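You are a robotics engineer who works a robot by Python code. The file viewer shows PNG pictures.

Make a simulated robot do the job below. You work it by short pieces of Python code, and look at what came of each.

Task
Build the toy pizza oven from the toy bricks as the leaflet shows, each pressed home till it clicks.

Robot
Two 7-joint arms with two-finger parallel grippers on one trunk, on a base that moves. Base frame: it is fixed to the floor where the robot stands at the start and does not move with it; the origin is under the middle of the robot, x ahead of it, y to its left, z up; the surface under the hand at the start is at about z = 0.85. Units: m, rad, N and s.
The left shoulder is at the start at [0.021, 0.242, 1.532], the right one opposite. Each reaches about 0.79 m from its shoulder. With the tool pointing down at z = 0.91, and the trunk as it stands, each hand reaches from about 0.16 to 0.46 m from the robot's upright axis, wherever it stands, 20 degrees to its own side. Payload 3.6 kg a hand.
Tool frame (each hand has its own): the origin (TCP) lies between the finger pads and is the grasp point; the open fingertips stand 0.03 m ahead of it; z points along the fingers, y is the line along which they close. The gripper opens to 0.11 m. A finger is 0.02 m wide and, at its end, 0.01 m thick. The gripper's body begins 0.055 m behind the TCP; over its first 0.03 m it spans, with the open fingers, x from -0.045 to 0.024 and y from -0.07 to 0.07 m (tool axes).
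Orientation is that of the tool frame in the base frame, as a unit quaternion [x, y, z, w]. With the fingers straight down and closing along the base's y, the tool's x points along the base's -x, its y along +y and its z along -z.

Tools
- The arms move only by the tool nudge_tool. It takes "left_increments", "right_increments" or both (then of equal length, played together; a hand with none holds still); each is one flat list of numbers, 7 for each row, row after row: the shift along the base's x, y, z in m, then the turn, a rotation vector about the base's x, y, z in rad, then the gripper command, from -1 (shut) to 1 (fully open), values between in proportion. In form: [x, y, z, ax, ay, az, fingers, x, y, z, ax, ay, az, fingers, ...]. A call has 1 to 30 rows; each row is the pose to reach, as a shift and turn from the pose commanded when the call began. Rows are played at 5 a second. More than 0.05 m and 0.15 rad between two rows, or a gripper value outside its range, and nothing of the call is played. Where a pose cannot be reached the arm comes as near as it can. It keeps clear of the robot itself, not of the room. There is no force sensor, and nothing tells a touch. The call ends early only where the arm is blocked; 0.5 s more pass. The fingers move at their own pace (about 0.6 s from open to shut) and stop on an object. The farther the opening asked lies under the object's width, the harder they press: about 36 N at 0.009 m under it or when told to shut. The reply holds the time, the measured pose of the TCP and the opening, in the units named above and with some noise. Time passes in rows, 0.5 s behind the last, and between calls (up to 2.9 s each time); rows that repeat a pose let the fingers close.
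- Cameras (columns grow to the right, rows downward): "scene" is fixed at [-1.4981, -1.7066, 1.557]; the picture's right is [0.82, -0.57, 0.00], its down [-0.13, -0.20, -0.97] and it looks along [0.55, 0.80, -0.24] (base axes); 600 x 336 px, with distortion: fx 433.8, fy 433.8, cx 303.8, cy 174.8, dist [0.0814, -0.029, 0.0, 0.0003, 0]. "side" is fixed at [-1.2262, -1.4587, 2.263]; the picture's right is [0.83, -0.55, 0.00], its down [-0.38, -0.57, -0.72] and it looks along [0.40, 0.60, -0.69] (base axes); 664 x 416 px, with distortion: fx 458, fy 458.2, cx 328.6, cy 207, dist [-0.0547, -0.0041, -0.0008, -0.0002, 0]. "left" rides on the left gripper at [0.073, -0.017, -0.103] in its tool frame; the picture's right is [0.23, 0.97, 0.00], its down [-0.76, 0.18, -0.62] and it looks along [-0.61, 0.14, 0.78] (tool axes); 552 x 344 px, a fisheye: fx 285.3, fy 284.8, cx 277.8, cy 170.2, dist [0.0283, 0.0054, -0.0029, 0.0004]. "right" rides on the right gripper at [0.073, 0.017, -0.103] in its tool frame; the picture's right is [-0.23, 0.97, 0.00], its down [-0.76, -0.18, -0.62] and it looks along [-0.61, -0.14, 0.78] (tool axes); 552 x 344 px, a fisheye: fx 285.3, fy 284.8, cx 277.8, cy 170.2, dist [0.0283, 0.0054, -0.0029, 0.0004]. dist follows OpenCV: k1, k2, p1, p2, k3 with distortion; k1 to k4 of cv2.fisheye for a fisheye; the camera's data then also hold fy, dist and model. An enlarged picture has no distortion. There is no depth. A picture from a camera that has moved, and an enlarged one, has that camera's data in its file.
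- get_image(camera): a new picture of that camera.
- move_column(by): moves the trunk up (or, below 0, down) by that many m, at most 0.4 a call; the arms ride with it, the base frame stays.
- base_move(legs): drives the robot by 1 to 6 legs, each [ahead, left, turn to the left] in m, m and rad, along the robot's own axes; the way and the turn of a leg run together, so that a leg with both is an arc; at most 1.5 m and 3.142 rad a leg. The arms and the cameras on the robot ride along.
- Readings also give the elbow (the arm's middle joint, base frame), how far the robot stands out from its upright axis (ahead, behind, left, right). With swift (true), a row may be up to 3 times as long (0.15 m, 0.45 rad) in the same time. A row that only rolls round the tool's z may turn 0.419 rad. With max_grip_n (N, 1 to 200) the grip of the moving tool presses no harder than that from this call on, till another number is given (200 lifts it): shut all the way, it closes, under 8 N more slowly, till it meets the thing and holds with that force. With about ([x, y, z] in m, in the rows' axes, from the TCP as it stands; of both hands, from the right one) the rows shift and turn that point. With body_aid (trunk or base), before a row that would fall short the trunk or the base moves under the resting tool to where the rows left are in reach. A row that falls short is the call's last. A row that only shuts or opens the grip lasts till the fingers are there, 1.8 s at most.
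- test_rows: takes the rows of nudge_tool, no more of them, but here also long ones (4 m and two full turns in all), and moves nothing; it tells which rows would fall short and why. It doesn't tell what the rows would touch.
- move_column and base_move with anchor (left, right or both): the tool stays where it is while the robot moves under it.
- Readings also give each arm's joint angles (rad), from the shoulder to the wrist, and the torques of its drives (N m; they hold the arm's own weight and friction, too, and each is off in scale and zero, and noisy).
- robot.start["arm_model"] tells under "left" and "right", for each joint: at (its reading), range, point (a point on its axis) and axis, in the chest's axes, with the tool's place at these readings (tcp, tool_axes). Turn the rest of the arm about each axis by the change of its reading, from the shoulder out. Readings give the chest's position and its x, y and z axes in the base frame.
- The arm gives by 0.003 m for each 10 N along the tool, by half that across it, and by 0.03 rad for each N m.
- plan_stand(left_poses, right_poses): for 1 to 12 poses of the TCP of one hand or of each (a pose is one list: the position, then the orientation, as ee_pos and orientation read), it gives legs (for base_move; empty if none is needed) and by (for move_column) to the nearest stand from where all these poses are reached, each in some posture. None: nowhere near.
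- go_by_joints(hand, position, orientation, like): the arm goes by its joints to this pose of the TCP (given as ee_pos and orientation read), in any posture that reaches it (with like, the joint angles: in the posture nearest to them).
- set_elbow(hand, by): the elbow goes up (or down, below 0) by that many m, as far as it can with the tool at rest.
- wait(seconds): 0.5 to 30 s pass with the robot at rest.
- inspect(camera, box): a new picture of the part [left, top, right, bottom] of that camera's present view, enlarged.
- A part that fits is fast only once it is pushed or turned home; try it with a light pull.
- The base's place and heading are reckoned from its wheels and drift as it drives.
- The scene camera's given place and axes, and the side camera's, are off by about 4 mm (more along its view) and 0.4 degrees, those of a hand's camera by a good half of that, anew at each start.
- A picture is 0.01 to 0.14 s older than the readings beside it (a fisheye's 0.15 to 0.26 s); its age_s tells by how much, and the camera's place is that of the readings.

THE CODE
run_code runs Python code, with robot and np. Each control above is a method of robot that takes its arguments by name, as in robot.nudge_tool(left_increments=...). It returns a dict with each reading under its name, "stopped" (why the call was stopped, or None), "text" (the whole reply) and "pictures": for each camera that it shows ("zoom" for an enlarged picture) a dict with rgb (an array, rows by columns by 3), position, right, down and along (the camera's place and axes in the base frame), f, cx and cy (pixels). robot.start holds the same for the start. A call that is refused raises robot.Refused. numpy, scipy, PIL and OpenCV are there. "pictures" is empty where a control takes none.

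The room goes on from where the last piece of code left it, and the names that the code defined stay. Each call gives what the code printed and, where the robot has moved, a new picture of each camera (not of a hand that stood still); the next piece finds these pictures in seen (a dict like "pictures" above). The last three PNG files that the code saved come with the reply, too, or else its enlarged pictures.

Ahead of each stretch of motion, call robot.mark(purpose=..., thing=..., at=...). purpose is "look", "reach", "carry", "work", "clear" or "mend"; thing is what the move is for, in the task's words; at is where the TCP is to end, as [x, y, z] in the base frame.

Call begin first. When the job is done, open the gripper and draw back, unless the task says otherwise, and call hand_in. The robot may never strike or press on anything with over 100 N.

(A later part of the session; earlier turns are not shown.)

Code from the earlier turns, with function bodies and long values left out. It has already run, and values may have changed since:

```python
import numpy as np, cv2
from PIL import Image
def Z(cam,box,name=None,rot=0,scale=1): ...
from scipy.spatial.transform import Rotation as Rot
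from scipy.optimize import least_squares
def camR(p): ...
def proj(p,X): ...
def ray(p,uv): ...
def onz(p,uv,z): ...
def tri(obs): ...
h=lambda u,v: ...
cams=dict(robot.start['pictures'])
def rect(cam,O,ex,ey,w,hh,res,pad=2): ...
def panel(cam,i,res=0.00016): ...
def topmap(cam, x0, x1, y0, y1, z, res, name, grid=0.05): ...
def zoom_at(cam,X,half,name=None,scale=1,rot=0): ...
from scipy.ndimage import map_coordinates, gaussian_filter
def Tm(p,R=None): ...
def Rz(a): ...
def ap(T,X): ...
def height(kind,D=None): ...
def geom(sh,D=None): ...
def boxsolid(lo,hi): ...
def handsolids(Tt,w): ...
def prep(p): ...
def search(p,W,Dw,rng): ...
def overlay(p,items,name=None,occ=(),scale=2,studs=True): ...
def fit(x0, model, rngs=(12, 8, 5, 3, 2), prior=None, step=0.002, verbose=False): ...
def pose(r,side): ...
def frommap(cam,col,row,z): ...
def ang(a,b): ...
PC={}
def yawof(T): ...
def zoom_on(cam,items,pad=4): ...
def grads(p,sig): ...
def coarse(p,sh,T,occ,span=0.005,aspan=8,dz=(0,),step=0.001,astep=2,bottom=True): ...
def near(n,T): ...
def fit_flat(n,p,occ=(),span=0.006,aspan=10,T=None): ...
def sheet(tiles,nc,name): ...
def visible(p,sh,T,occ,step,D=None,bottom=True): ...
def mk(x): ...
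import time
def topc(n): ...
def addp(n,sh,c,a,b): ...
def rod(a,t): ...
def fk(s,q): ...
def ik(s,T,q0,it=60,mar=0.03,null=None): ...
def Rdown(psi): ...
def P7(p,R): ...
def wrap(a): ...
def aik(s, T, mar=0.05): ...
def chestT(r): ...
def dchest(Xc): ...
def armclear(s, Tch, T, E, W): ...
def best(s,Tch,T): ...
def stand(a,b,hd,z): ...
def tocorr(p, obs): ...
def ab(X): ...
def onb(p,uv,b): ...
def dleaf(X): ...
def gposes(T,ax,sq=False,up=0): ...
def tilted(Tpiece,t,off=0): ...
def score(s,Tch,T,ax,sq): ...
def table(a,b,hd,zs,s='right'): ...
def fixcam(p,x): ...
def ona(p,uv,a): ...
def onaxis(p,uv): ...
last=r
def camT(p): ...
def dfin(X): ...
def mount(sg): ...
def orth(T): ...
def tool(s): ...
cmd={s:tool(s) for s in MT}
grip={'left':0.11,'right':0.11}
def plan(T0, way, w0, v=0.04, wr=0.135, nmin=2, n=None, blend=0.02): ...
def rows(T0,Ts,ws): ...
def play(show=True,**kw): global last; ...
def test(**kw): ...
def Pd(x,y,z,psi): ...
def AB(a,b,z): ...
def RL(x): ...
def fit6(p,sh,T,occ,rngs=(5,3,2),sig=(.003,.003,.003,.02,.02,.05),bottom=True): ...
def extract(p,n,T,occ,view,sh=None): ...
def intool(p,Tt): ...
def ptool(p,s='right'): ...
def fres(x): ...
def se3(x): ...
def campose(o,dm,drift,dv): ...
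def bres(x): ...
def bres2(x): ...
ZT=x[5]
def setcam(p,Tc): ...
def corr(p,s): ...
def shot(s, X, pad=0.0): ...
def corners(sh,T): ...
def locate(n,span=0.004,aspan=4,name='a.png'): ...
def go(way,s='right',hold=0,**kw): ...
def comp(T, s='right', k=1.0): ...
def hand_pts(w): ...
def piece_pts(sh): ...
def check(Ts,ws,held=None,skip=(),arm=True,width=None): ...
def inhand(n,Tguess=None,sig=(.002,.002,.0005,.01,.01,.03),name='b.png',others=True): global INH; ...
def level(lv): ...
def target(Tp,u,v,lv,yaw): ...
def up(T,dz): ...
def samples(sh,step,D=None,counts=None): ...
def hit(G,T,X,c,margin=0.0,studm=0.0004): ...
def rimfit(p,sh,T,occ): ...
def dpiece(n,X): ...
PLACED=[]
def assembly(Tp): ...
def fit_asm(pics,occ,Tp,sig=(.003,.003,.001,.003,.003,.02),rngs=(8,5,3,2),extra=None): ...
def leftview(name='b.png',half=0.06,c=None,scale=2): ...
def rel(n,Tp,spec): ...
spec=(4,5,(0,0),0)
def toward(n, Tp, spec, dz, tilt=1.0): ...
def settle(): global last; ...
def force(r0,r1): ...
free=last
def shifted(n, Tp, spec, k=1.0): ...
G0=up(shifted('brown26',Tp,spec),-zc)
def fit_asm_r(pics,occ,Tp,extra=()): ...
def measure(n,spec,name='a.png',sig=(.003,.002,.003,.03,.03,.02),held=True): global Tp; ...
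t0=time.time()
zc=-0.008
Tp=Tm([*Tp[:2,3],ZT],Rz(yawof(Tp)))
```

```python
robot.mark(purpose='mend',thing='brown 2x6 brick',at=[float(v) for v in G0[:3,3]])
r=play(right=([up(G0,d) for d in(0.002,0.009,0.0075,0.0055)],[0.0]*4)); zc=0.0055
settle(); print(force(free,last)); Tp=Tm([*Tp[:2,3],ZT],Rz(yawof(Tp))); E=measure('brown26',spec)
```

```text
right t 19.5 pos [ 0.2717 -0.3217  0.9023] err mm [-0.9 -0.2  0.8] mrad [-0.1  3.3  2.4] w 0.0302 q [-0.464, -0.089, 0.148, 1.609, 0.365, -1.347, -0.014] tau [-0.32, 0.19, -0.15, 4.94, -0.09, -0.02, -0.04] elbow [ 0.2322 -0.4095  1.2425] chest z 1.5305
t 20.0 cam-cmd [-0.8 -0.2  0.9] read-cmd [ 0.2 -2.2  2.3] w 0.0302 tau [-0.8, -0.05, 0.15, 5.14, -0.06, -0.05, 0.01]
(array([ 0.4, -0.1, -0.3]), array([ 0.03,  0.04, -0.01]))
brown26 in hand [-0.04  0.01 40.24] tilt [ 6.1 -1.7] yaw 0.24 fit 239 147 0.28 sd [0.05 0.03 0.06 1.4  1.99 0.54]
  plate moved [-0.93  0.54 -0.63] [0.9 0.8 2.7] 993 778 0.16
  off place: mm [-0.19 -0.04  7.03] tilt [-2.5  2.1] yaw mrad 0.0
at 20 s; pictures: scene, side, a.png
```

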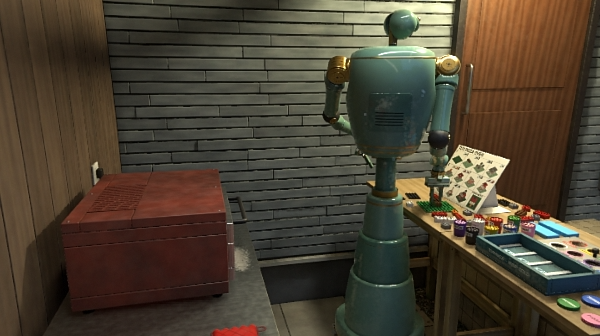

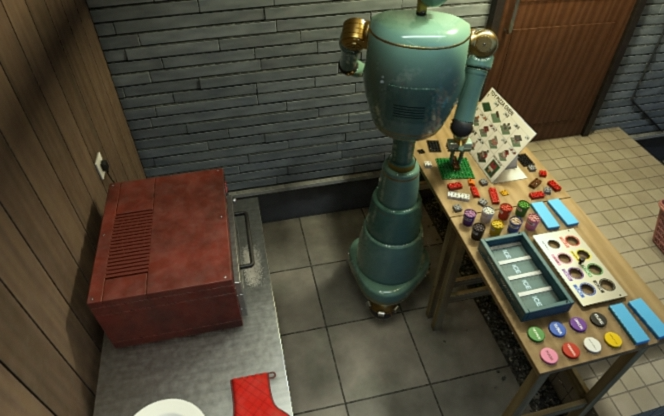

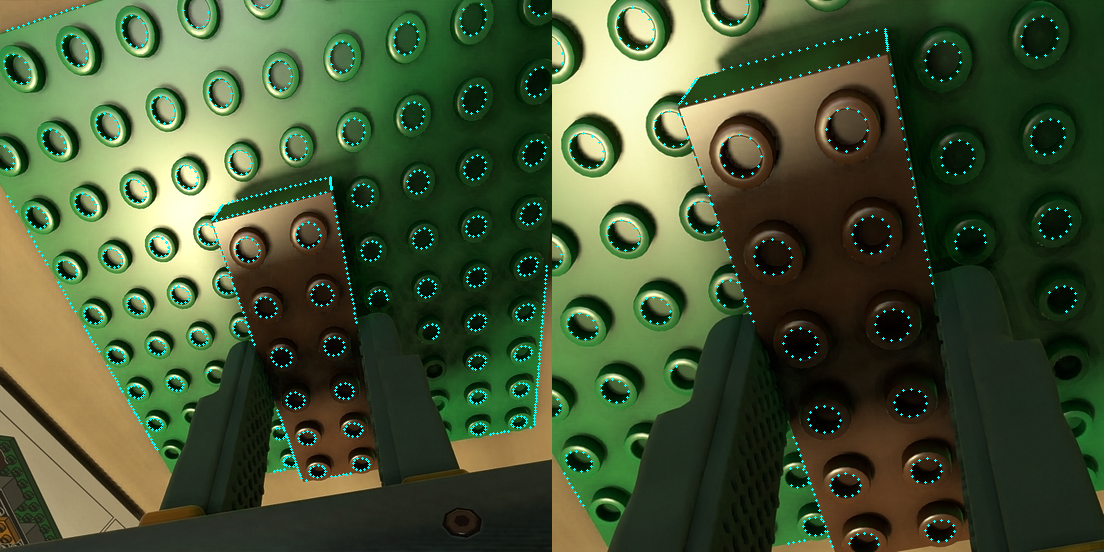

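```python
free=last
robot.mark(purpose='work',thing='brown 2x6 brick',at=[float(v) for v in G0[:3,3]])
r=play(right=([up(G0,d) for d in(0.004,0.002,0.0,-0.002)],[0.0]*4)); zc=-0.002
settle(); print(force(free,last)); Tp=Tm([*Tp[:2,3],ZT],Rz(yawof(Tp))); E=measure('brown26',spec)
```

```text
right t 20.9 pos [ 0.2724 -0.3213  0.8975] err mm [-0.1  0.2  3.6] mrad [-0.6  3.1  1.3] w 0.0302 q [-0.456, -0.086, 0.145, 1.588, 0.358, -1.333, -0.014] tau [0.32, -1.21, -0.06, 2.82, 0.14, 0.52, 0.02] elbow [ 0.237  -0.408   1.2399] chest z 1.5331
t 21.4 cam-cmd [-0.1  0.2  3.6] read-cmd [ 0.6 -0.8  5.1] w 0.0302 tau [0.05, -0.82, -0.35, 3.13, 0.14, 0.44, 0.01]
(array([  1.9,   3.3, -12.2]), array([-0.14,  0.08,  0.  ]))
brown26 in hand [-0.01  0.02 40.23] tilt [ 5.8 -1. ] yaw 0.26 fit 239 138 0.24 sd [0.05 0.03 0.05 1.33 1.85 0.5 ]
  plate moved [ 0.83  0.51 -1.77] [1.6 2.2 0.8] 962 767 0.16
  off place: mm [ 0.08 -0.13  3.34] tilt [-3.3 -0.1] yaw mrad -2.6
at 21 s; pictures: scene, right, side, a.png
```

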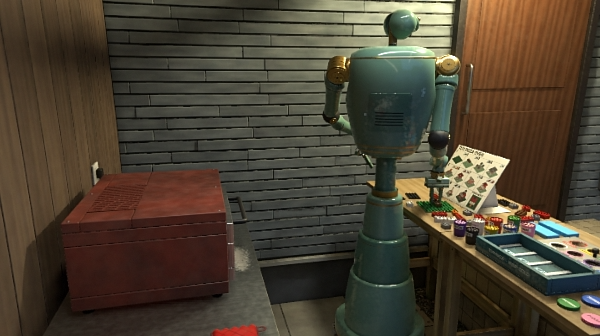

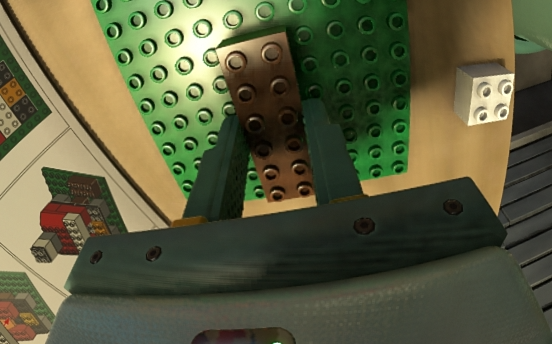

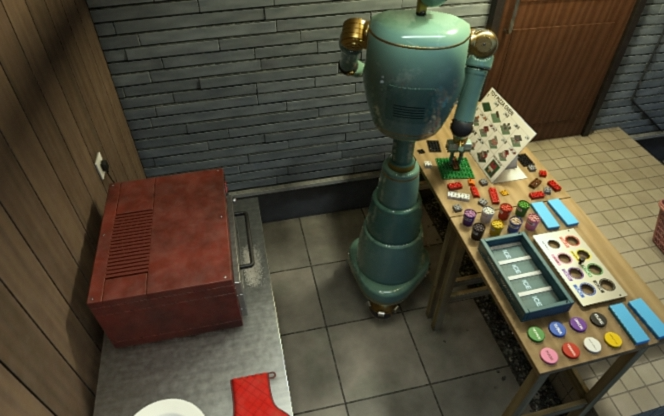

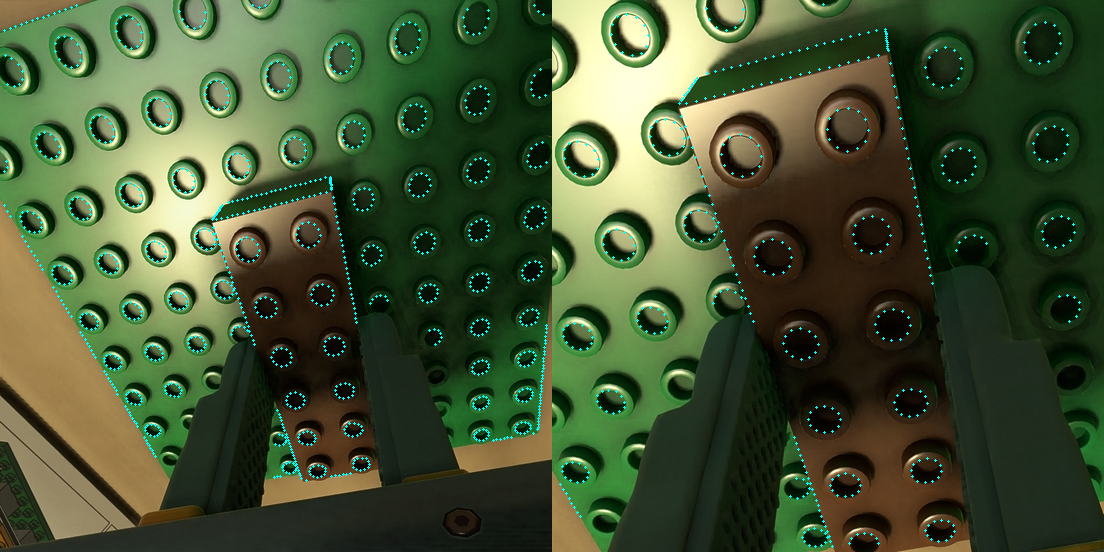

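```python
r=play(right=([up(G0,d) for d in(-0.005,-0.008,-0.0105)],[0.0]*3)); zc=-0.0105
settle(); print(force(free,last)); Tp=Tm([*Tp[:2,3],ZT],Rz(yawof(Tp))); E=measure('brown26',spec); pl_=leftview()
```

```text
right t 22.3 pos [ 0.2713 -0.3228  0.8951] err mm [-1.2 -1.3  9.6] mrad [-3.4  4.8  3.7] w 0.0302 q [-0.447, -0.082, 0.145, 1.569, 0.356, -1.325, -0.016] tau [-0.29, 0.18, 0.15, -0.21, 0.09, 0.91, -0.04] elbow [ 0.2384 -0.4047  1.2403] chest z 1.5325
t 22.8 cam-cmd [-1.1 -1.3  9.6] read-cmd [ 0.8 -1.3 10.4] w 0.0302 tau [-0.55, -0.19, 0.02, 0.24, -0.08, 1.03, -0.04]
(array([  5. ,   4.1, -29.6]), array([-0.03, -0.1 ,  0.05]))
brown26 in hand [-0.09 -0.02 40.18] tilt [10.  2.] yaw 0.34 fit 239 136 0.27 sd [0.04 0.03 0.05 1.42 1.89 0.48]
  plate moved [-1.03 -1.58 -0.91] [0. 2. 2.] 938 724 0.16
  off place: mm [ 0.04 -0.06  0.12] tilt [-1.1 -2.2] yaw mrad -3.5
at 23 s; pictures: scene, right, side, a.png, b.png
```

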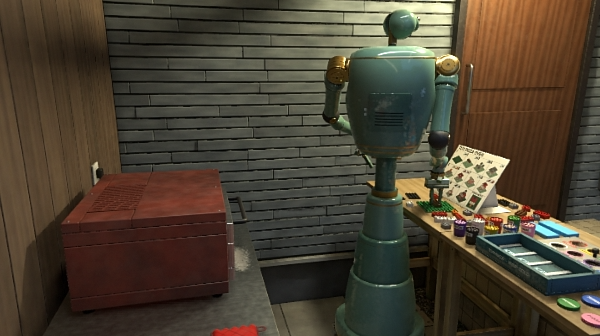

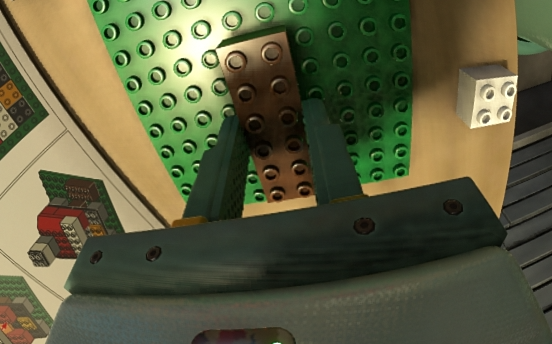

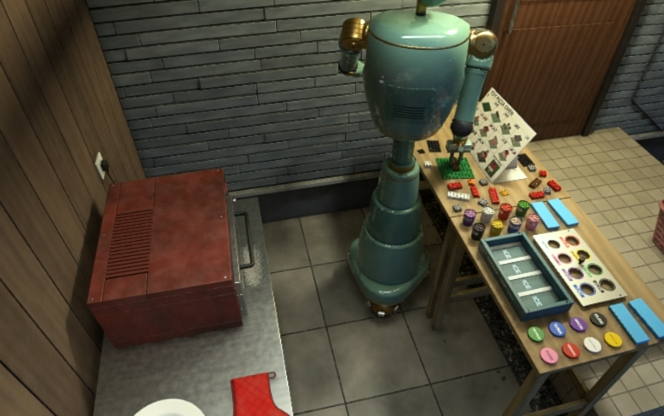

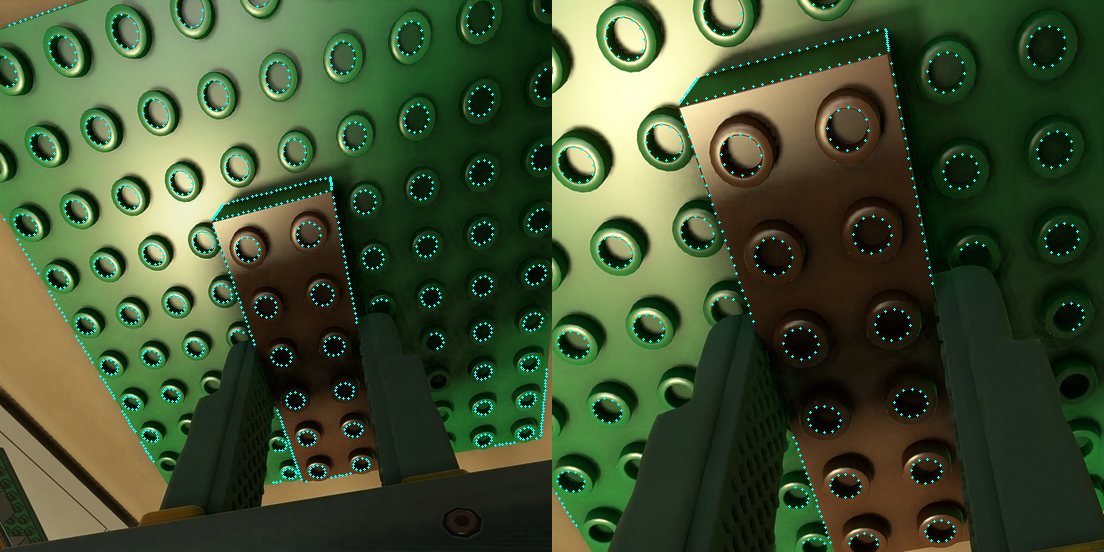

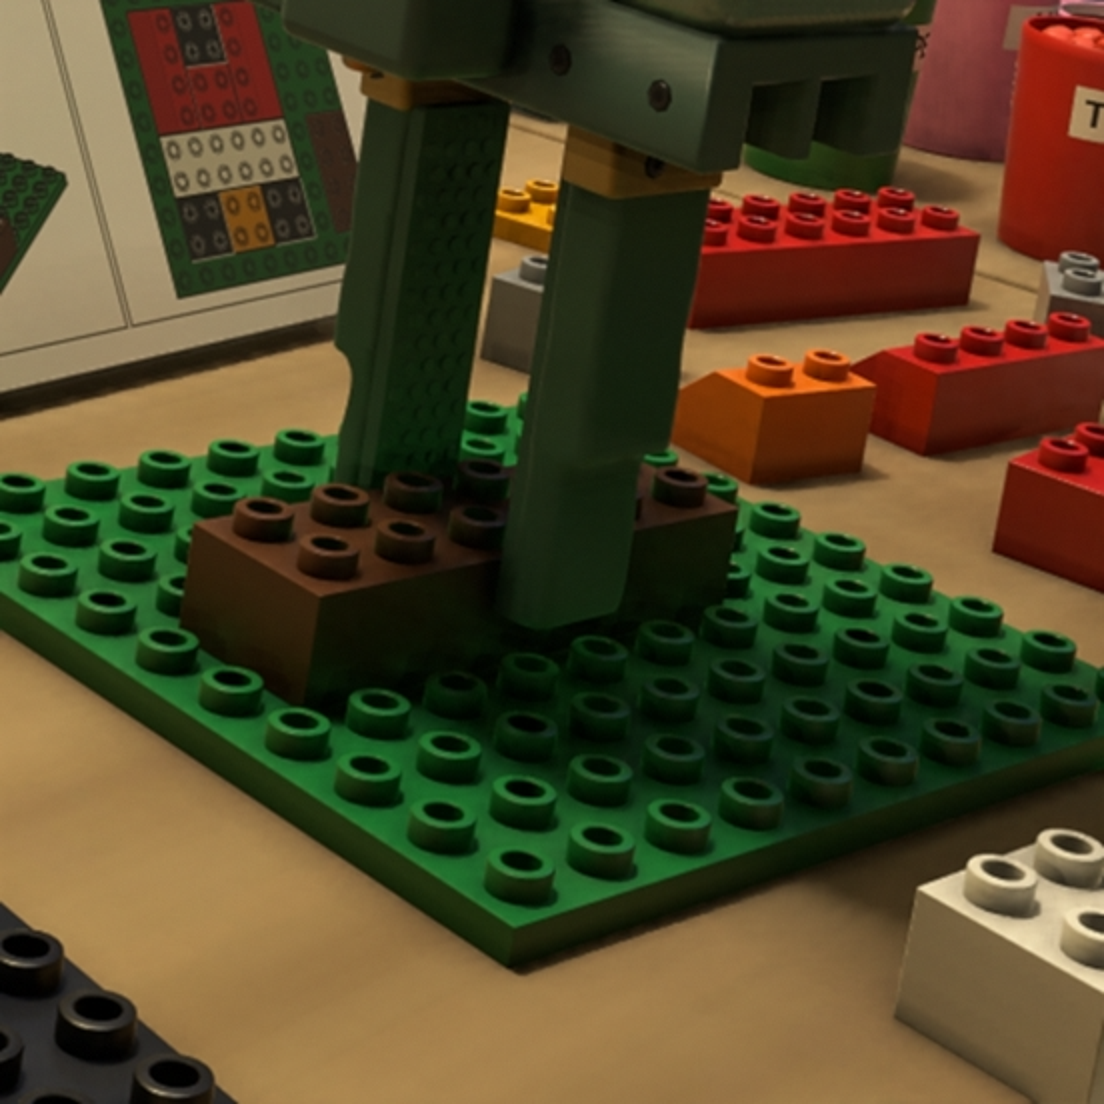

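```python
r=play(right=([up(G0,d) for d in(-0.004,0.001,0.003)],[0.0]*3)); zc=0.003
settle(); print(force(free,last)); Tp=up(Tm([*Tp[:2,3],ZT],Rz(yawof(Tp))),0.002); E=measure('brown26',spec,None); print(Tp[2,3]-ZT); pl_=leftview()
```

```text
right t 23.9 pos [ 0.2718 -0.3225  0.8993] err mm [-0.8 -1.   0.3] mrad [0.5 3.2 0.6] w 0.0302 q [-0.459, -0.086, 0.145, 1.595, 0.361, -1.335, -0.014] tau [-0.95, -0.66, 0.04, 5.62, -0.04, -0.08, -0.02] elbow [ 0.2379 -0.4088  1.2406] chest z 1.5325
t 24.4 cam-cmd [-1.  -1.   0.3] read-cmd [-0.6 -1.2  2.1] w 0.0302 tau [-0.41, -0.3, 0.03, 5.17, -0.08, -0.09, 0.01]
(array([0.1, 0.6, 0.1]), array([-0.14,  0.03,  0.  ]))
brown26 in hand [-0.08 -0.04 40.18] tilt [8.8 2.8] yaw 0.37 fit 239 147 0.28 sd [0.04 0.03 0.05 1.46 1.84 0.49]
  plate moved [0.17 0.55 1.2 ] [ 4.   0.8 -3.1] 938 719 0.16
  off place: mm [ 0.05 -0.06  0.13] tilt [-2.3 -3.3] yaw mrad -3.9
0.0031952255706403365
at 24 s; pictures: scene, right, side, b.png
```

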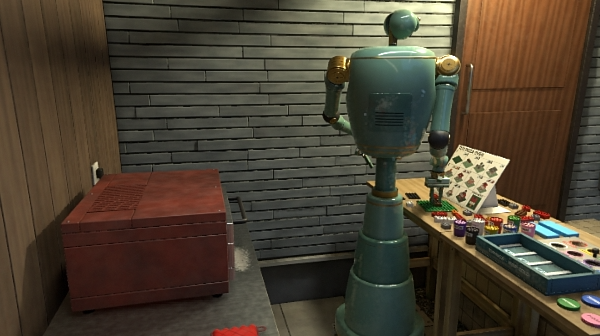

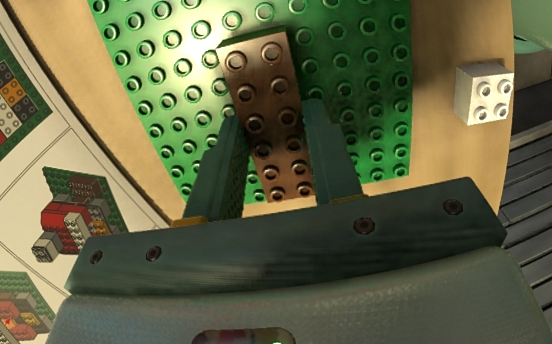

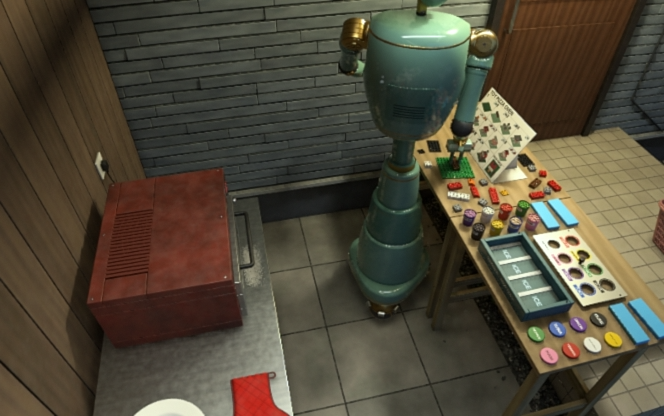

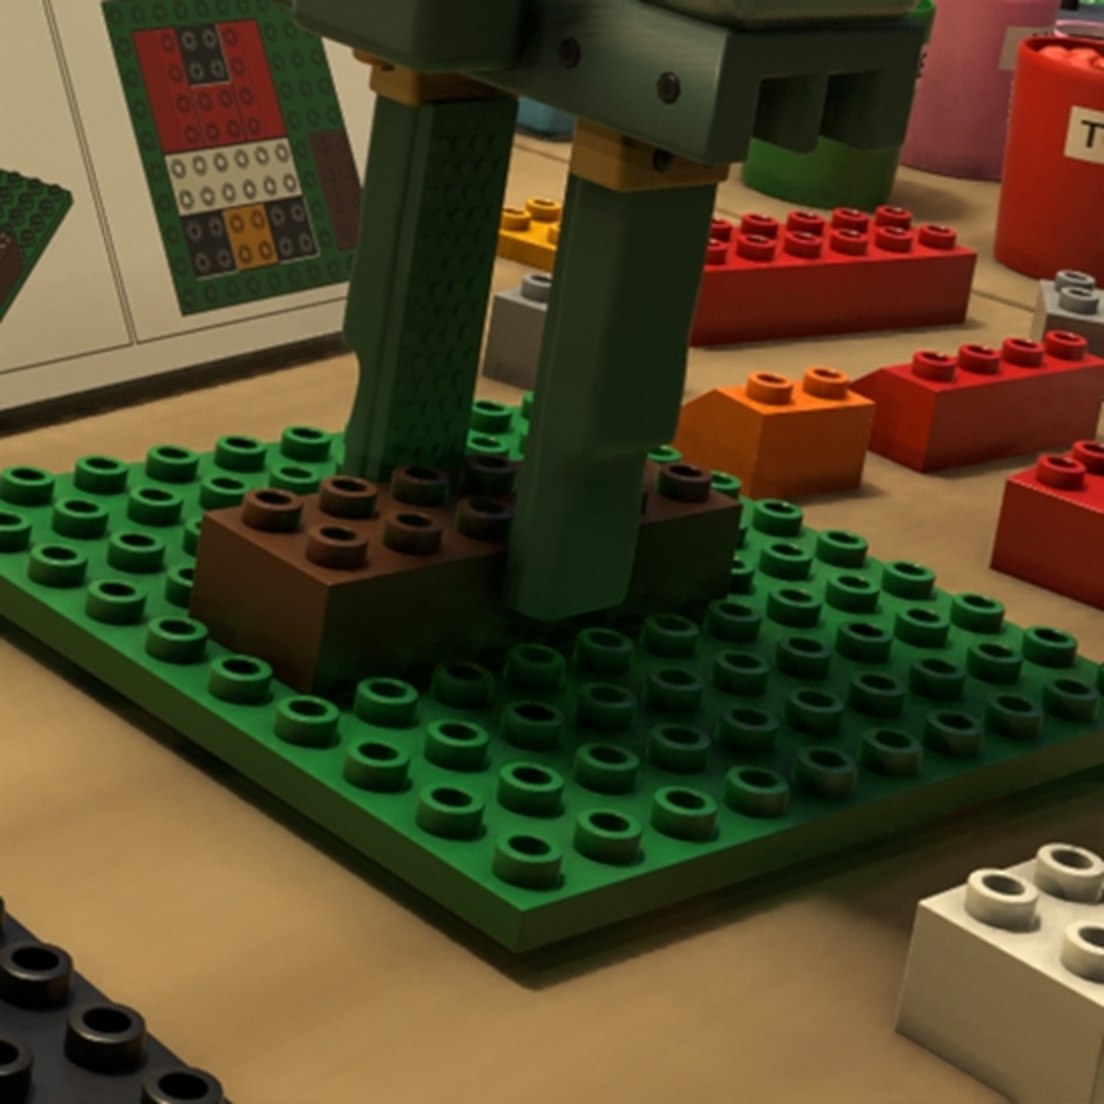

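```python
def flat(T,z=None): return Tm([T[0,3],T[1,3],ZT if z is None else z],Rz(yawof(T)))
def sync():
    PC['plate']['T']=Tp
    for m,L in PLACED: PC[m]['T']=Tp@L
def fl(v): return [round(float(x),4) for x in v]
def release(n,spec,G0,w,thing,pre=(-0.004,-0.0005)):
    global Tp
    robot.mark(purpose='clear',thing=thing,at=fl(G0[:3,3]))
    Ts=[up(G0,d) for d in pre]; r=play(show=False,right=(Ts+[Ts[-1]],[0.0]*len(Ts)+[w]))
    if spec is not None: done(n,spec)
def done(n,spec):
    global Tp
    Tp=flat(Tp); PLACED.append((n,target(np.eye(4),*spec))); sync()
release('brown26',spec,G0,0.042,'brown 2x6 brick',pre=(-0.001,))
def topz(): return max([Tp[2,3]+0.011]+[(Tp@L)[2,3]+height(PC[n]['sh'][0])+0.0045 for n,L in PLACED])
def near_psi(psi,ref=np.radians(-122)): return ref+wrap(psi-ref)
def turnway(T0,T1,pts):
    # via points (x,y,z,share of the turn), the turn taken the way that the wrist allows
    a,b=near_psi(yawof(T0)),near_psi(yawof(T1)); return [Tm(p[:3],Rdown(a+(b-a)*p[3])) for p in pts]
def reach_plan(n,psi,w,via=(),zs=None,hov=0.036,w0=None):
    T0=cmd['right']; P=PC[n]['T']; H=Pd(*P[:2,3],ZT+0.03+hov,psi); zs=zs or max(topz()+0.012+0.03,H[2,3]+0.012)
    pts=[(*T0[:2,3],zs,0.0)]+list(via)+[(*P[:2,3],H[2,3]+0.014,1.0)]
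    if not via:
        d=np.linalg.norm(P[:2,3]-T0[:2,3]); m=T0[:2,3]+(P[:2,3]-T0[:2,3])*min(0.7,0.09/d); pts.insert(1,(*m,zs+0.008,min(0.7,0.09/d)))
    Ts=turnway(T0,H,pts)+[H]; ws=[grip['right']]+[w]*(len(Ts)-1)
    return plan(T0,list(zip(Ts,ws)),grip['right'],blend=0.022)
psi=near_psi(yawof(PC['greyA']['T'])); print(np.degrees(psi))
pr=reach_plan('greyA',psi,0.041); check(*pr); test(right=pr)
G=Pd(*PC['greyA']['T'][:2,3],ZT+0.037,psi); check([up(G,0.01),G],[0.041]*2,arm=False);
```

```text
-106.00637314257914
8 rows; {'leaflet': (21.4, 7), 'brown26': (4.6, 0), 'plate': (10.5, 0), 'arm-leaf': (29.2, 7), 'arm-chest': (11.6, 0)} q end [-0.75  0.24  0.25  1.63  0.72 -1.12 -0.48]
every row is in reach
2 rows; {'leaflet': (7.0, 1), 'orange': (7.9, 0), 'greyA': (4.5, 0), 'plate': (5.9, 0)} q end
at 25 s; pictures: scene, right, side
```

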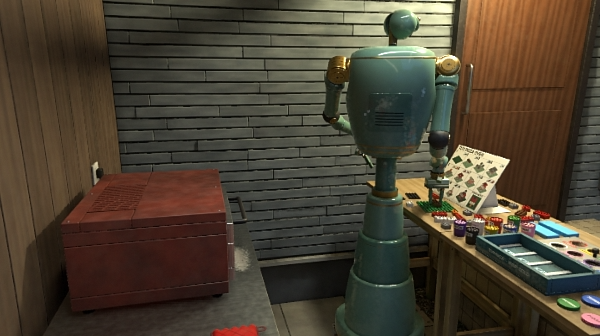

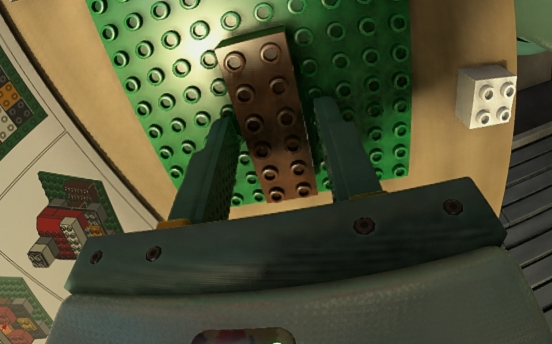

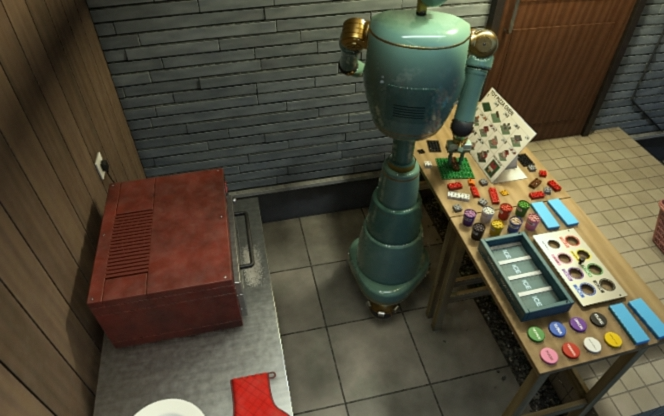

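```python
def reach_plan(n,psi,w,via=(),zs=None,hov=0.036,v=0.032):
    T0=cmd['right']; P=PC[n]['T']; H=Pd(*P[:2,3],ZT+0.03+hov,psi); zs=zs or max(topz()+0.012+0.03,H[2,3]+0.012)
    pts=[(*T0[:2,3],zs,0.0)]+list(via)+[(*P[:2,3],H[2,3]+0.016,1.0)]
    if not via:
        d=np.linalg.norm(P[:2,3]-T0[:2,3]); k=min(0.7,0.09/d); m=T0[:2,3]+(P[:2,3]-T0[:2,3])*k; pts.insert(1,(*m,zs+0.006,k))
    Ts=turnway(T0,H,pts)+[H]; ws=[grip['right']]+[w]*(len(Ts)-1)
    return plan(T0,list(zip(Ts,ws)),grip['right'],blend=0.02,v=v)
def locate(n,span=0.004,aspan=4,name='a.png'):
    global Tt_
    Tt_=tool('right'); hs=handsolids(Tt_,grip['right']); q=PC[n]; q['T']=flat(q['T'])
    p=shot('right',corners(q['sh'],q['T']),6); oc=hs+near(n,q['T'])
    T=coarse(p,q['sh'],q['T'],oc,span,aspan,dz=(-.002,-.001,0,.001,.002))
    T,i6=fit6(p,q['sh'],T,oc,(10,6,4,3,2),(.003,.003,.002,.004,.004,.05))
    print(n,'at',np.round(T[:3,3],4),round(np.degrees(yawof(T)),2),'moved',np.round((T-q['T'])[:3,3]*1000,1),round(np.degrees(wrap(yawof(T)-yawof(q['T']))),2),'tilt',np.round(T[:2,2]*1000,1),'fit',i6['n'],i6['good'],round(i6['med'],2))
    q['T']=T
    if name: overlay(p,[(q['sh'],T)],name,hs,scale=1,studs=False)
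    return T,i6['good']/i6['n']
def grasp_pose(n,tip,off=(0,0)):
    # command that puts the fingertips `tip` above the piece's underside, from what the last picture showed
    P=PC[n]['T']; y=yawof(Tt_); psi=y+(yawof(P)-y+np.pi/4)%(np.pi/2)-np.pi/4
    X=ap(P,[off[0],off[1],tip])-ap(Tt_,[0,0,0.03])
    return Tm(cmd['right'][:3,3]+X,Rz(psi-y)@cmd['right'][:3,:3])
def grasp(n,tip,w=None,off=(0,0),**kw):
    global INH
    G=grasp_pose(n,tip,off); w=w or grip['right']; dz=cmd['right'][2,3]-G[2,3]
    Ts,ws=plan(cmd['right'],[(up(G,dz*0.65),w),(G,w)],grip['right'],v=0.018,blend=0.006)
    r=play(right=(Ts+[G],np.r_[ws,0.0]),**kw)
    INH=np.linalg.inv(Tm(Tt_[:3,3]+G[:3,3]-Ts0[:3,3],G[:3,:3]@Ts0[:3,:3].T@Tt_[:3,:3]))@PC[n]['T'] if False else np.linalg.inv(tool('right'))@PC[n]['T']
    INH[:2,3]=0 if off==(0,0) else INH[:2,3]; INH[2,3]=0.03+tip
    inhand(n,sig=(.002,.002,.002,.004,.004,.02),name=None); return G
robot.mark(purpose='reach',thing='grey 2x2 brick',at=fl(G[:3,3]))
pr=reach_plan('greyA',psi,0.041); o=check(*pr); r=play(right=pr)
T,ok=locate('greyA')
if ok>0.5: grasp('greyA',0.007,0.040)
```

```text
9 rows; {'leaflet': (21.4, 8), 'brown26': (4.6, 0), 'plate': (9.9, 0), 'arm-leaf': (29.2, 8), 'arm-chest': (11.7, 0)} q end [-0.75  0.24  0.25  1.63  0.72 -1.12 -0.48]
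right t 27.1 pos [ 0.2902 -0.4951  0.9139] err mm [-2.1  0.2 -1.5] mrad [-1.4 -1.8 -0.7] w 0.0412 q [-0.761, 0.25, 0.234, 1.634, 0.723, -1.103, -0.463] tau [-4.82, 4.03, 2.57, 3.79, -0.07, -0.02, -0.03] elbow [ 0.3066 -0.5233  1.2972] chest z 1.5325
greyA at [ 0.2918 -0.4954  0.844 ] -106.12 moved [-0.5 -0.1 -5.3] -0.11 tilt [1.8 1.9] fit 140 61 0.34
at 27 s; pictures: scene, right, side, a.png
```

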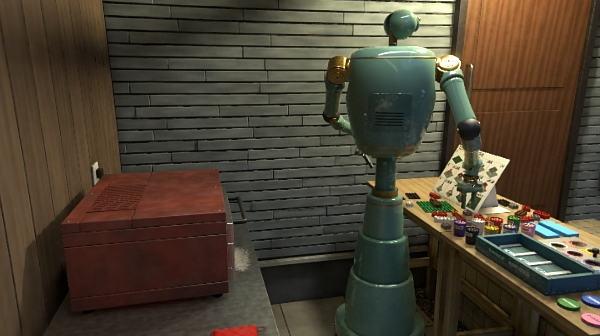

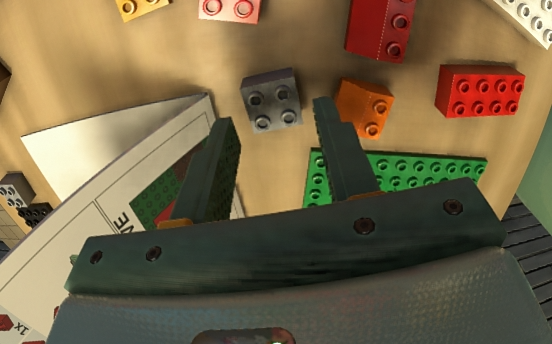

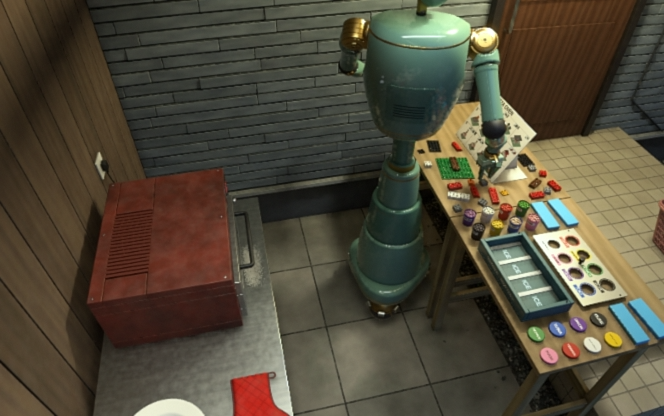

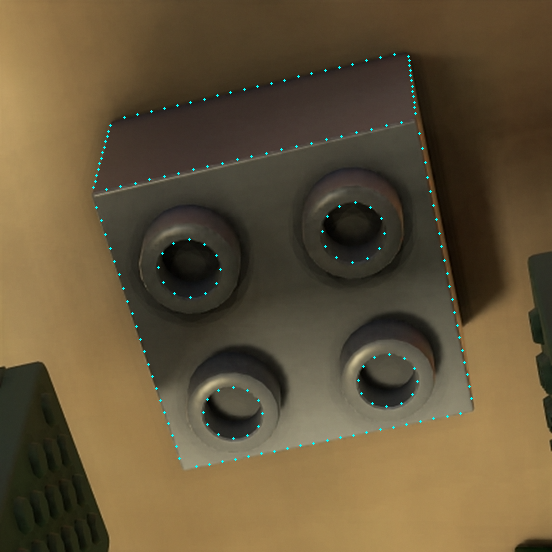

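```python
def hold(pr,k=1): return list(pr[0])+[pr[0][-1]]*k,np.r_[pr[1],[pr[1][-1]]*k]
settle(); T,ok=locate('greyA')
if abs(T[2,3]-ZT)<0.0025: grasp('greyA',0.007,0.040)
```

```text
t 27.6 cam-cmd [-2.1 -0.1 -1.3] read-cmd [-1.5 -0.8  0.1] w 0.0412 tau [-4.46, 3.16, 2.36, 4.04, -0.11, -0.09, 0.02]
greyA at [ 0.2922 -0.4948  0.849 ] -105.95 moved [ 0.4  0.6 -0.3] 0.17 tilt [2.1 1.6] fit 138 69 0.18
right t 29.2 pos [ 0.2936 -0.494   0.8876] err mm [-0.7  0.6  0.4] mrad [ 0.5 -2.1  3.6] w 0.0304 q [-0.693, 0.258, 0.202, 1.497, 0.703, -1.018, -0.517] tau [-3.97, 4.3, 2.28, 3.61, -0.09, -0.06, 0.02] elbow [ 0.3123 -0.5044  1.2849] chest z 1.5325
greyA in hand [ 0.56 -0.   37.29] tilt [-4.6 -3.1] yaw 0.48 fit 110 32 0.28 sd [0.05 0.05 0.12 1.54 1.68 2.01]
at 29 s; pictures: scene, right, side, a.png
```

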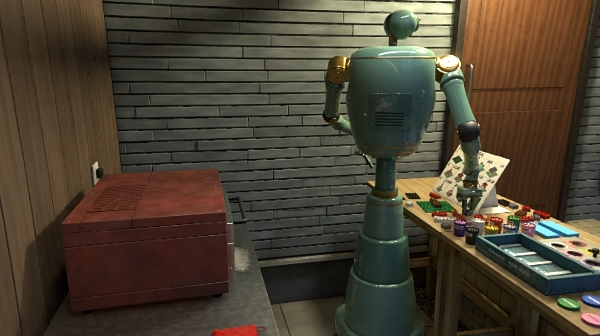

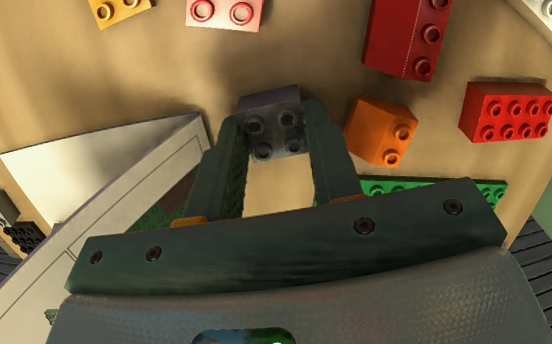

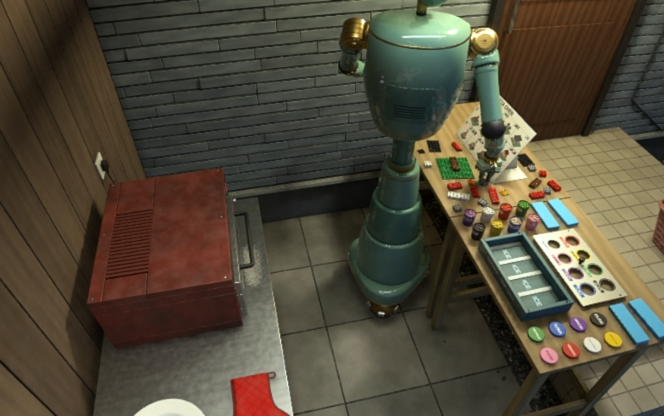

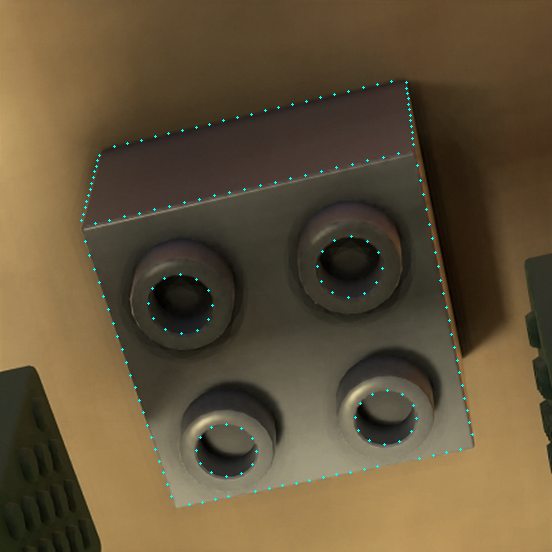

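```python
def tone(p): return 45*np.log(p['rgb'].astype(float)+10)
def prep(p):
    if 'sm' not in p: p['sm']=gaussian_filter(tone(p),(0.9,0.9,0))
    return p['sm']
def grads(p,sig):
    key='g%.1f'%sig
    if key not in p:
        im=tone(p); p[key]=(gaussian_filter(im,(sig,sig,0),order=(0,1,0))*sig*2.5,gaussian_filter(im,(sig,sig,0),order=(1,0,0))*sig*2.5)
    return p[key]
def search(p,W,Dw,rng):
    uv=proj(p,W); t=proj(p,W+Dw*1e-4)-uv; t/=np.linalg.norm(t,axis=1,keepdims=True); n=np.stack([-t[:,1],t[:,0]],1)
    s=np.arange(-rng-1,rng+1.01,0.5); im=prep(p); prof=0
    for o in(-3,-1.5,0,1.5,3):
        q=uv[:,None]+n[:,None]*s[None,:,None]+t[:,None]*o
        prof=prof+np.stack([map_coordinates(im[...,k],[q[...,1],q[...,0]],order=1,mode='nearest') for k in range(3)],-1)/5
    g=np.linalg.norm(prof[:,2:]-prof[:,:-2],axis=-1); s=s[1:-1]
    gw=g*np.exp(-0.5*(s/(rng*0.9))**2); i=np.clip(gw.argmax(1),1,len(s)-2); r=np.arange(len(i))
    a,b,c=g[r,i-1],g[r,i],g[r,i+1]; off=np.clip(0.5*(a-c)/np.minimum(a-2*b+c,-1e-6),-1,1)*0.5
    ok=(b>=a)&(b>=c)
    return uv+n*(s[i]+off)[:,None],n,np.where(ok,np.clip((b-0.8)/3,0,1),0)
_ov=overlay
def bright(p):
    q=dict(p); a=p['rgb'].astype(float)/255; q['rgb']=(255*a**0.6).astype(np.uint8); return q
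def overlay(p,*a,**k): return _ov(bright(p),*a,**k)
def shot(s,X,pad=0.0,minpx=95):
    raw=corr(cams[s],s); X=np.asarray(X).reshape(-1,3); uv=proj(raw,X); H,W=raw['rgb'].shape[:2]
    b=np.array([uv[:,0].min(),uv[:,1].min(),uv[:,0].max(),uv[:,1].max()])
    pad=max(pad,(minpx-max(b[2]-b[0],b[3]-b[1]))/2)
    for k in range(5):
        e=3+pad+k*0.12*max(b[2]-b[0],b[3]-b[1]); bx=b+[-e,-e,e,e]
        bx=[np.clip(bx[0],0,W-12),np.clip(bx[1],0,H-12),np.clip(bx[2],12,W),np.clip(bx[3],12,H)]
        p=corr(Z(s,bx),s); u=proj(p,X)
        if u.min()>6 and u.max()<545: break
    return p
for k in range(3): p=inhand('greyA',sig=(.002,.002,.002,.004,.004,.02),name='a.png')
print(p['f'])
```

```text
greyA in hand [ 0.82  0.21 37.83] tilt [-8.9 -4.6] yaw -0.6 fit 110 55 0.29 sd [0.05 0.04 0.08 1.08 1.38 1.27]
greyA in hand [ 0.94  0.31 37.67] tilt [-12.2  -6. ] yaw -0.7 fit 109 62 0.24 sd [0.04 0.03 0.08 1.03 1.38 1.24]
greyA in hand [ 0.93  0.3  37.73] tilt [-13.5  -6.9] yaw -0.69 fit 109 55 0.23 sd [0.04 0.03 0.08 1.11 1.34 1.37]
1485.0
at 29 s; pictures: a.png
```

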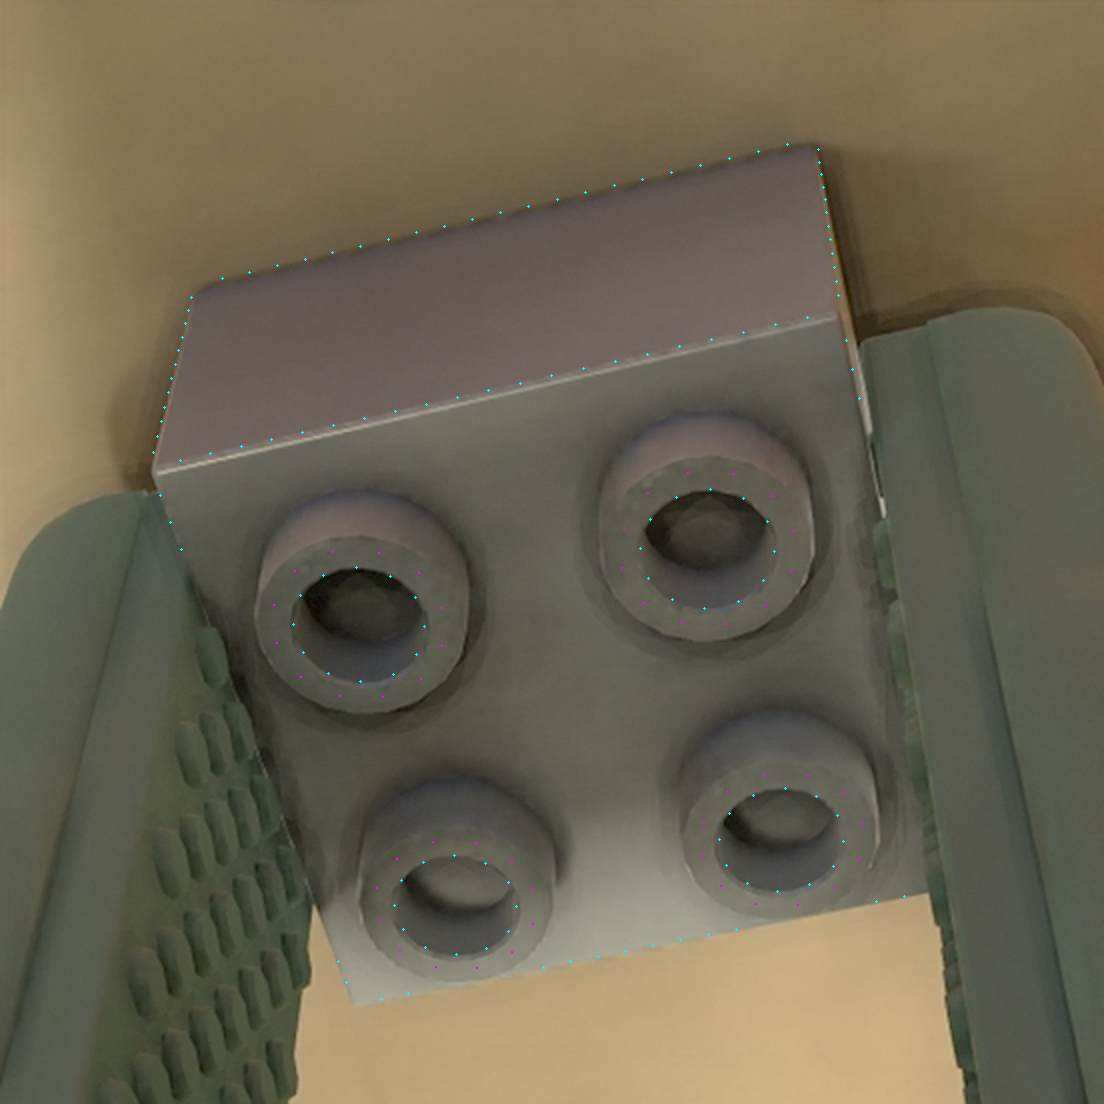

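```python
def fit(x0,model,rngs=(12,8,5,3,2),prior=None,step=0.002,we=0.6):
    x=np.array(x0,float)
    for rng in rngs:
        data=[]
        for p,sh,T,occ,D,bot in model(x):
            vis,X,Dv=visible(p,sh,T,occ,step,D,bot)
            if vis.sum()==0: data.append(None); continue
            q,n,w=search(p,ap(T,X[vis]),Dv[vis]@T[:3,:3].T,rng); rim=X[vis][:,2]>height(sh[0])+0.002
            data.append((vis,X[vis],q,n,w,np.where(rim,1,we)))
        def res(x):
            return np.concatenate([((proj(m[0],ap(m[2],dt[1]))-dt[2])*dt[3]).sum(1) for m,dt in zip(model(x),data) if dt is not None])
        w=np.concatenate([d[4] for d in data if d is not None]); w2=np.concatenate([d[5] for d in data if d is not None]); fs=max(0.6,rng/5)
        def res2(x):
            r=res(x); r=np.sign(r)*fs*np.sqrt(np.log1p((r/fs)**2))*w*w2
            return np.r_[r,prior(x)] if prior else r
        sol=least_squares(res2,x,x_scale='jac',max_nfev=15); x=sol.x
    r=res(x); g=w>0.3
    info=dict(n=len(r),good=int((g&(np.abs(r)<1.0)).sum()),med=float(np.median(np.abs(r[g]))) if g.any() else 9)
    try: info['sd']=np.sqrt(np.diag(np.linalg.inv(sol.jac.T@sol.jac)))*0.5
    except Exception: info['sd']=np.zeros(len(x))
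    return x,info
def inhand(n,Tguess=None,sig=None,name='b.png',free=False):
    # pose of the held piece in the tool frame; the pads square it up
    global INH
    Tt=tool('right'); hs=handsolids(Tt,last['right_gripper_width']+0.001); sh=PC[n]['sh']
    k=np.round(yawof(INH)/(np.pi/2)); R0=Rz(k*np.pi/2)@np.diag([1.,-1,-1])
    X=ap(INH,corners(sh,np.eye(4))); X[:,0]=np.maximum(X[:,0],-0.04); X[:,1]=np.clip(X[:,1],-.05,.05)
    p=shot('right',ap(Tt,X),2); oc=hs+near(n,Tt@INH)
    f=lambda x:Tt@Tm(x[:3],Rot.from_rotvec(x[3:]).as_matrix()@R0); sg=np.array([.003,.0002,.003,.001,.03 if free else .0012,.002]); bestr=None
    for dz in(0,'c',0.002,0.004):
        x0=np.r_[INH[:3,3],Rot.from_matrix(INH[:3,:3]@R0.T).as_rotvec()*[0,free,0]]
        if dz=='c': x0[:3]=ap(np.linalg.inv(Tt),coarse(p,sh,f(x0),oc,0.002,0,dz=np.arange(-.005,.0021,.0007),step=0.0007)[:3,3])
        else: x0[2]+=dz
        c=np.r_[x0[0],0,x0[2],0,0,0]
        x,info=fit(x0,lambda x:[(p,sh,f(x),oc,None,True)],(10,6,4,3,2),prior=lambda x:(x-c)/sg)
        if bestr is None or info['good']>bestr[1]['good']: bestr=(x,info)
        if info['good']>0.6*info['n'] or (dz=='c' and bestr[1]['good']>0.45*info['n']): break
    x,info=bestr; T=f(x); INH=np.linalg.inv(Tt)@T; PC[n]['T']=T
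    print(n,'in hand',np.round(x[:3]*1000,2),'turn',np.round(x[3:]*1000,1),'fit',info['n'],info['good'],round(info['med'],2))
    if name: overlay(p,[(sh,T)],name,hs,scale=1,studs=False)
    return p
p=inhand('greyA',name=None)
def level_tool(T): return Tm(T[:3,3],Rdown(yawof(T)))
def place_cmd(n,spec,psi):
    # command for the piece at home, with the tool heading nearest psi
    Tg=target(Tp,*spec); c=[Tg@Tm([0,0,0],Rz(k*np.pi/2))@np.linalg.inv(INH) for k in(range(4) if PC[n]['sh'] in(('b',2,2),('p',2,2)) else (0,) if PC[n]['sh'][0]=='s' else (0,2))]
    G=min(c,key=lambda G:abs(wrap(yawof(G)-psi))); R=Rdown(yawof(G)); return Tm(Tg[:3,3]-R@INH[:3,3],R)
def carry_plan(n,spec,psi,via=(),hov=0.012,zs=None,v=0.032,lift=0.038):
    T0=cmd['right']; G=place_cmd(n,spec,psi); zs=zs or max(topz()+0.014+INH[2,3],T0[2,3]+lift,G[2,3]+hov+0.016)
    pts=[(*T0[:2,3],T0[2,3]+lift,0.0)]+list(via)
    if not via:
        d=np.linalg.norm(G[:2,3]-T0[:2,3]); k=max(0.3,1-0.09/d); pts.append((*(T0[:2,3]+(G[:2,3]-T0[:2,3])*k),zs+0.004,k))
    pts.append((*G[:2,3],zs,1.0)); Ts=turnway(T0,G,pts)+[up(G,hov)]
    return hold(plan(T0,[(T,0.0) for T in Ts],0.0,blend=0.018,v=v),1),G
spec=(2,8,(0,0),0)
pr,G=carry_plan('greyA',spec,np.radians(-122)); o=check(*pr,held='greyA',width=0.031); t=test(right=pr)
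```

```text
greyA in hand [ 0.43 -0.04 38.09] turn [0.  0.1 0.1] fit 111 45 0.28
11 rows; {'leaflet': (12.5, 0), 'brown26': (6.5, 9), 'plate': (8.0, 9), 'arm-leaf': (18.2, 0), 'arm-chest': (24.8, 8)} q end [-0.35  0.02  0.15  1.53  0.48 -1.41  0.01]
every row is in reach
at 29 s; pictures: scene, side, 256_zoom.png
```

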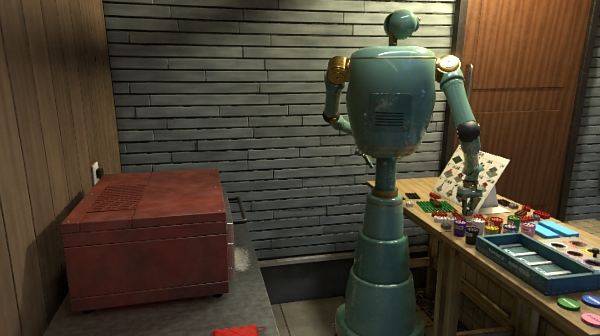

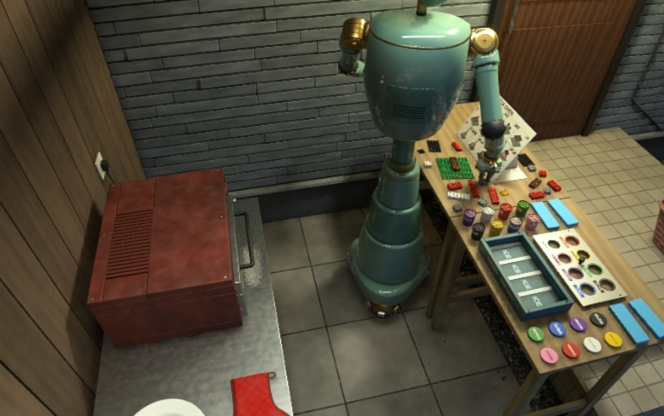

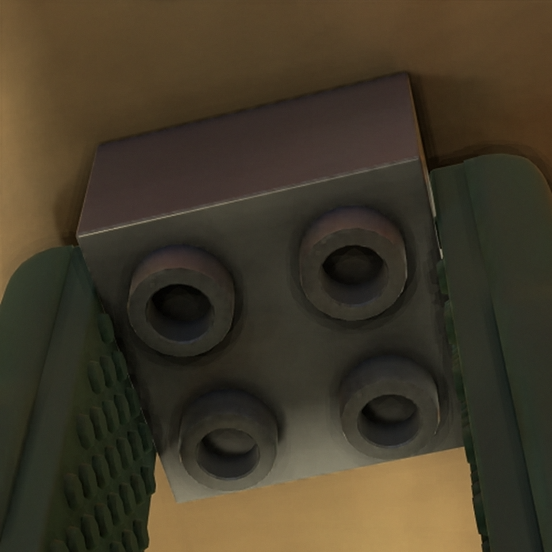

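```python
def measure(n,spec,name='a.png',free=False):
    global Tp
    Tt=tool('right'); w=last['right_gripper_width']+0.001
    pih=inhand(n,name=None,free=free)
    oc=handsolids(Tt,w)+[(dict(geom(PC[n]['sh']),m=0.0005),PC[n]['T'])]
    c=np.clip(ap(np.linalg.inv(Tt),Tp[:3,3])[:2],-0.03,0.03)
    pw=shot('right',ap(Tt,[[x,y+c[1],0.045] for x in(-.045,.055) for y in(-.065,.065)]))
    T0=flat(Tp); T2,info=fit_asm_r([pw,pih],oc,T0); print('  plate moved',np.round((T2-T0)[:3,3]*1000,2),np.round(Rot.from_matrix(T2[:3,:3]@T0[:3,:3].T).as_rotvec()*1000,1),info['n'],info['good'],round(info['med'],2))
    Tp=T2; sync()
    if name:
        it=assembly(Tp)+[(PC[n]['sh'],PC[n]['T'])]; hs=handsolids(Tt,w)
        Image.fromarray(np.hstack([np.array(overlay(p,it,None,hs,scale=1,studs=False)) for p in(pw,pih)])).save(name)
    return rel(n,Tp,spec)
robot.mark(purpose='carry',thing='grey 2x2 brick',at=fl(G[:3,3]))
r=play(right=pr); E=measure('greyA',spec)
```

```text
right t 31.6 pos [ 0.3276 -0.3218  0.9046] err mm [-1.8 -1.3 -1.2] mrad [ 4.1  4.1 -1.1] w 0.0304 q [-0.358, 0.023, 0.154, 1.539, 0.485, -1.403, 0.005] tau [0.4, 1.76, 0.69, 5.55, -0.02, 0.01, -0.04] elbow [ 0.2781 -0.3955  1.2295] chest z 1.5325
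greyA in hand [ 0.37 -0.06 38.25] turn [ 0.1  0.2 -0.8] fit 111 51 0.42
  plate moved [ 0.01 -0.59 -1.94] [ 2.2  1.6 -0.6] 881 657 0.16
  off place: mm [ 1.39 -1.4  12.64] tilt [0.1 3. ] yaw mrad 0.4
at 32 s; pictures: scene, right, side, a.png
```

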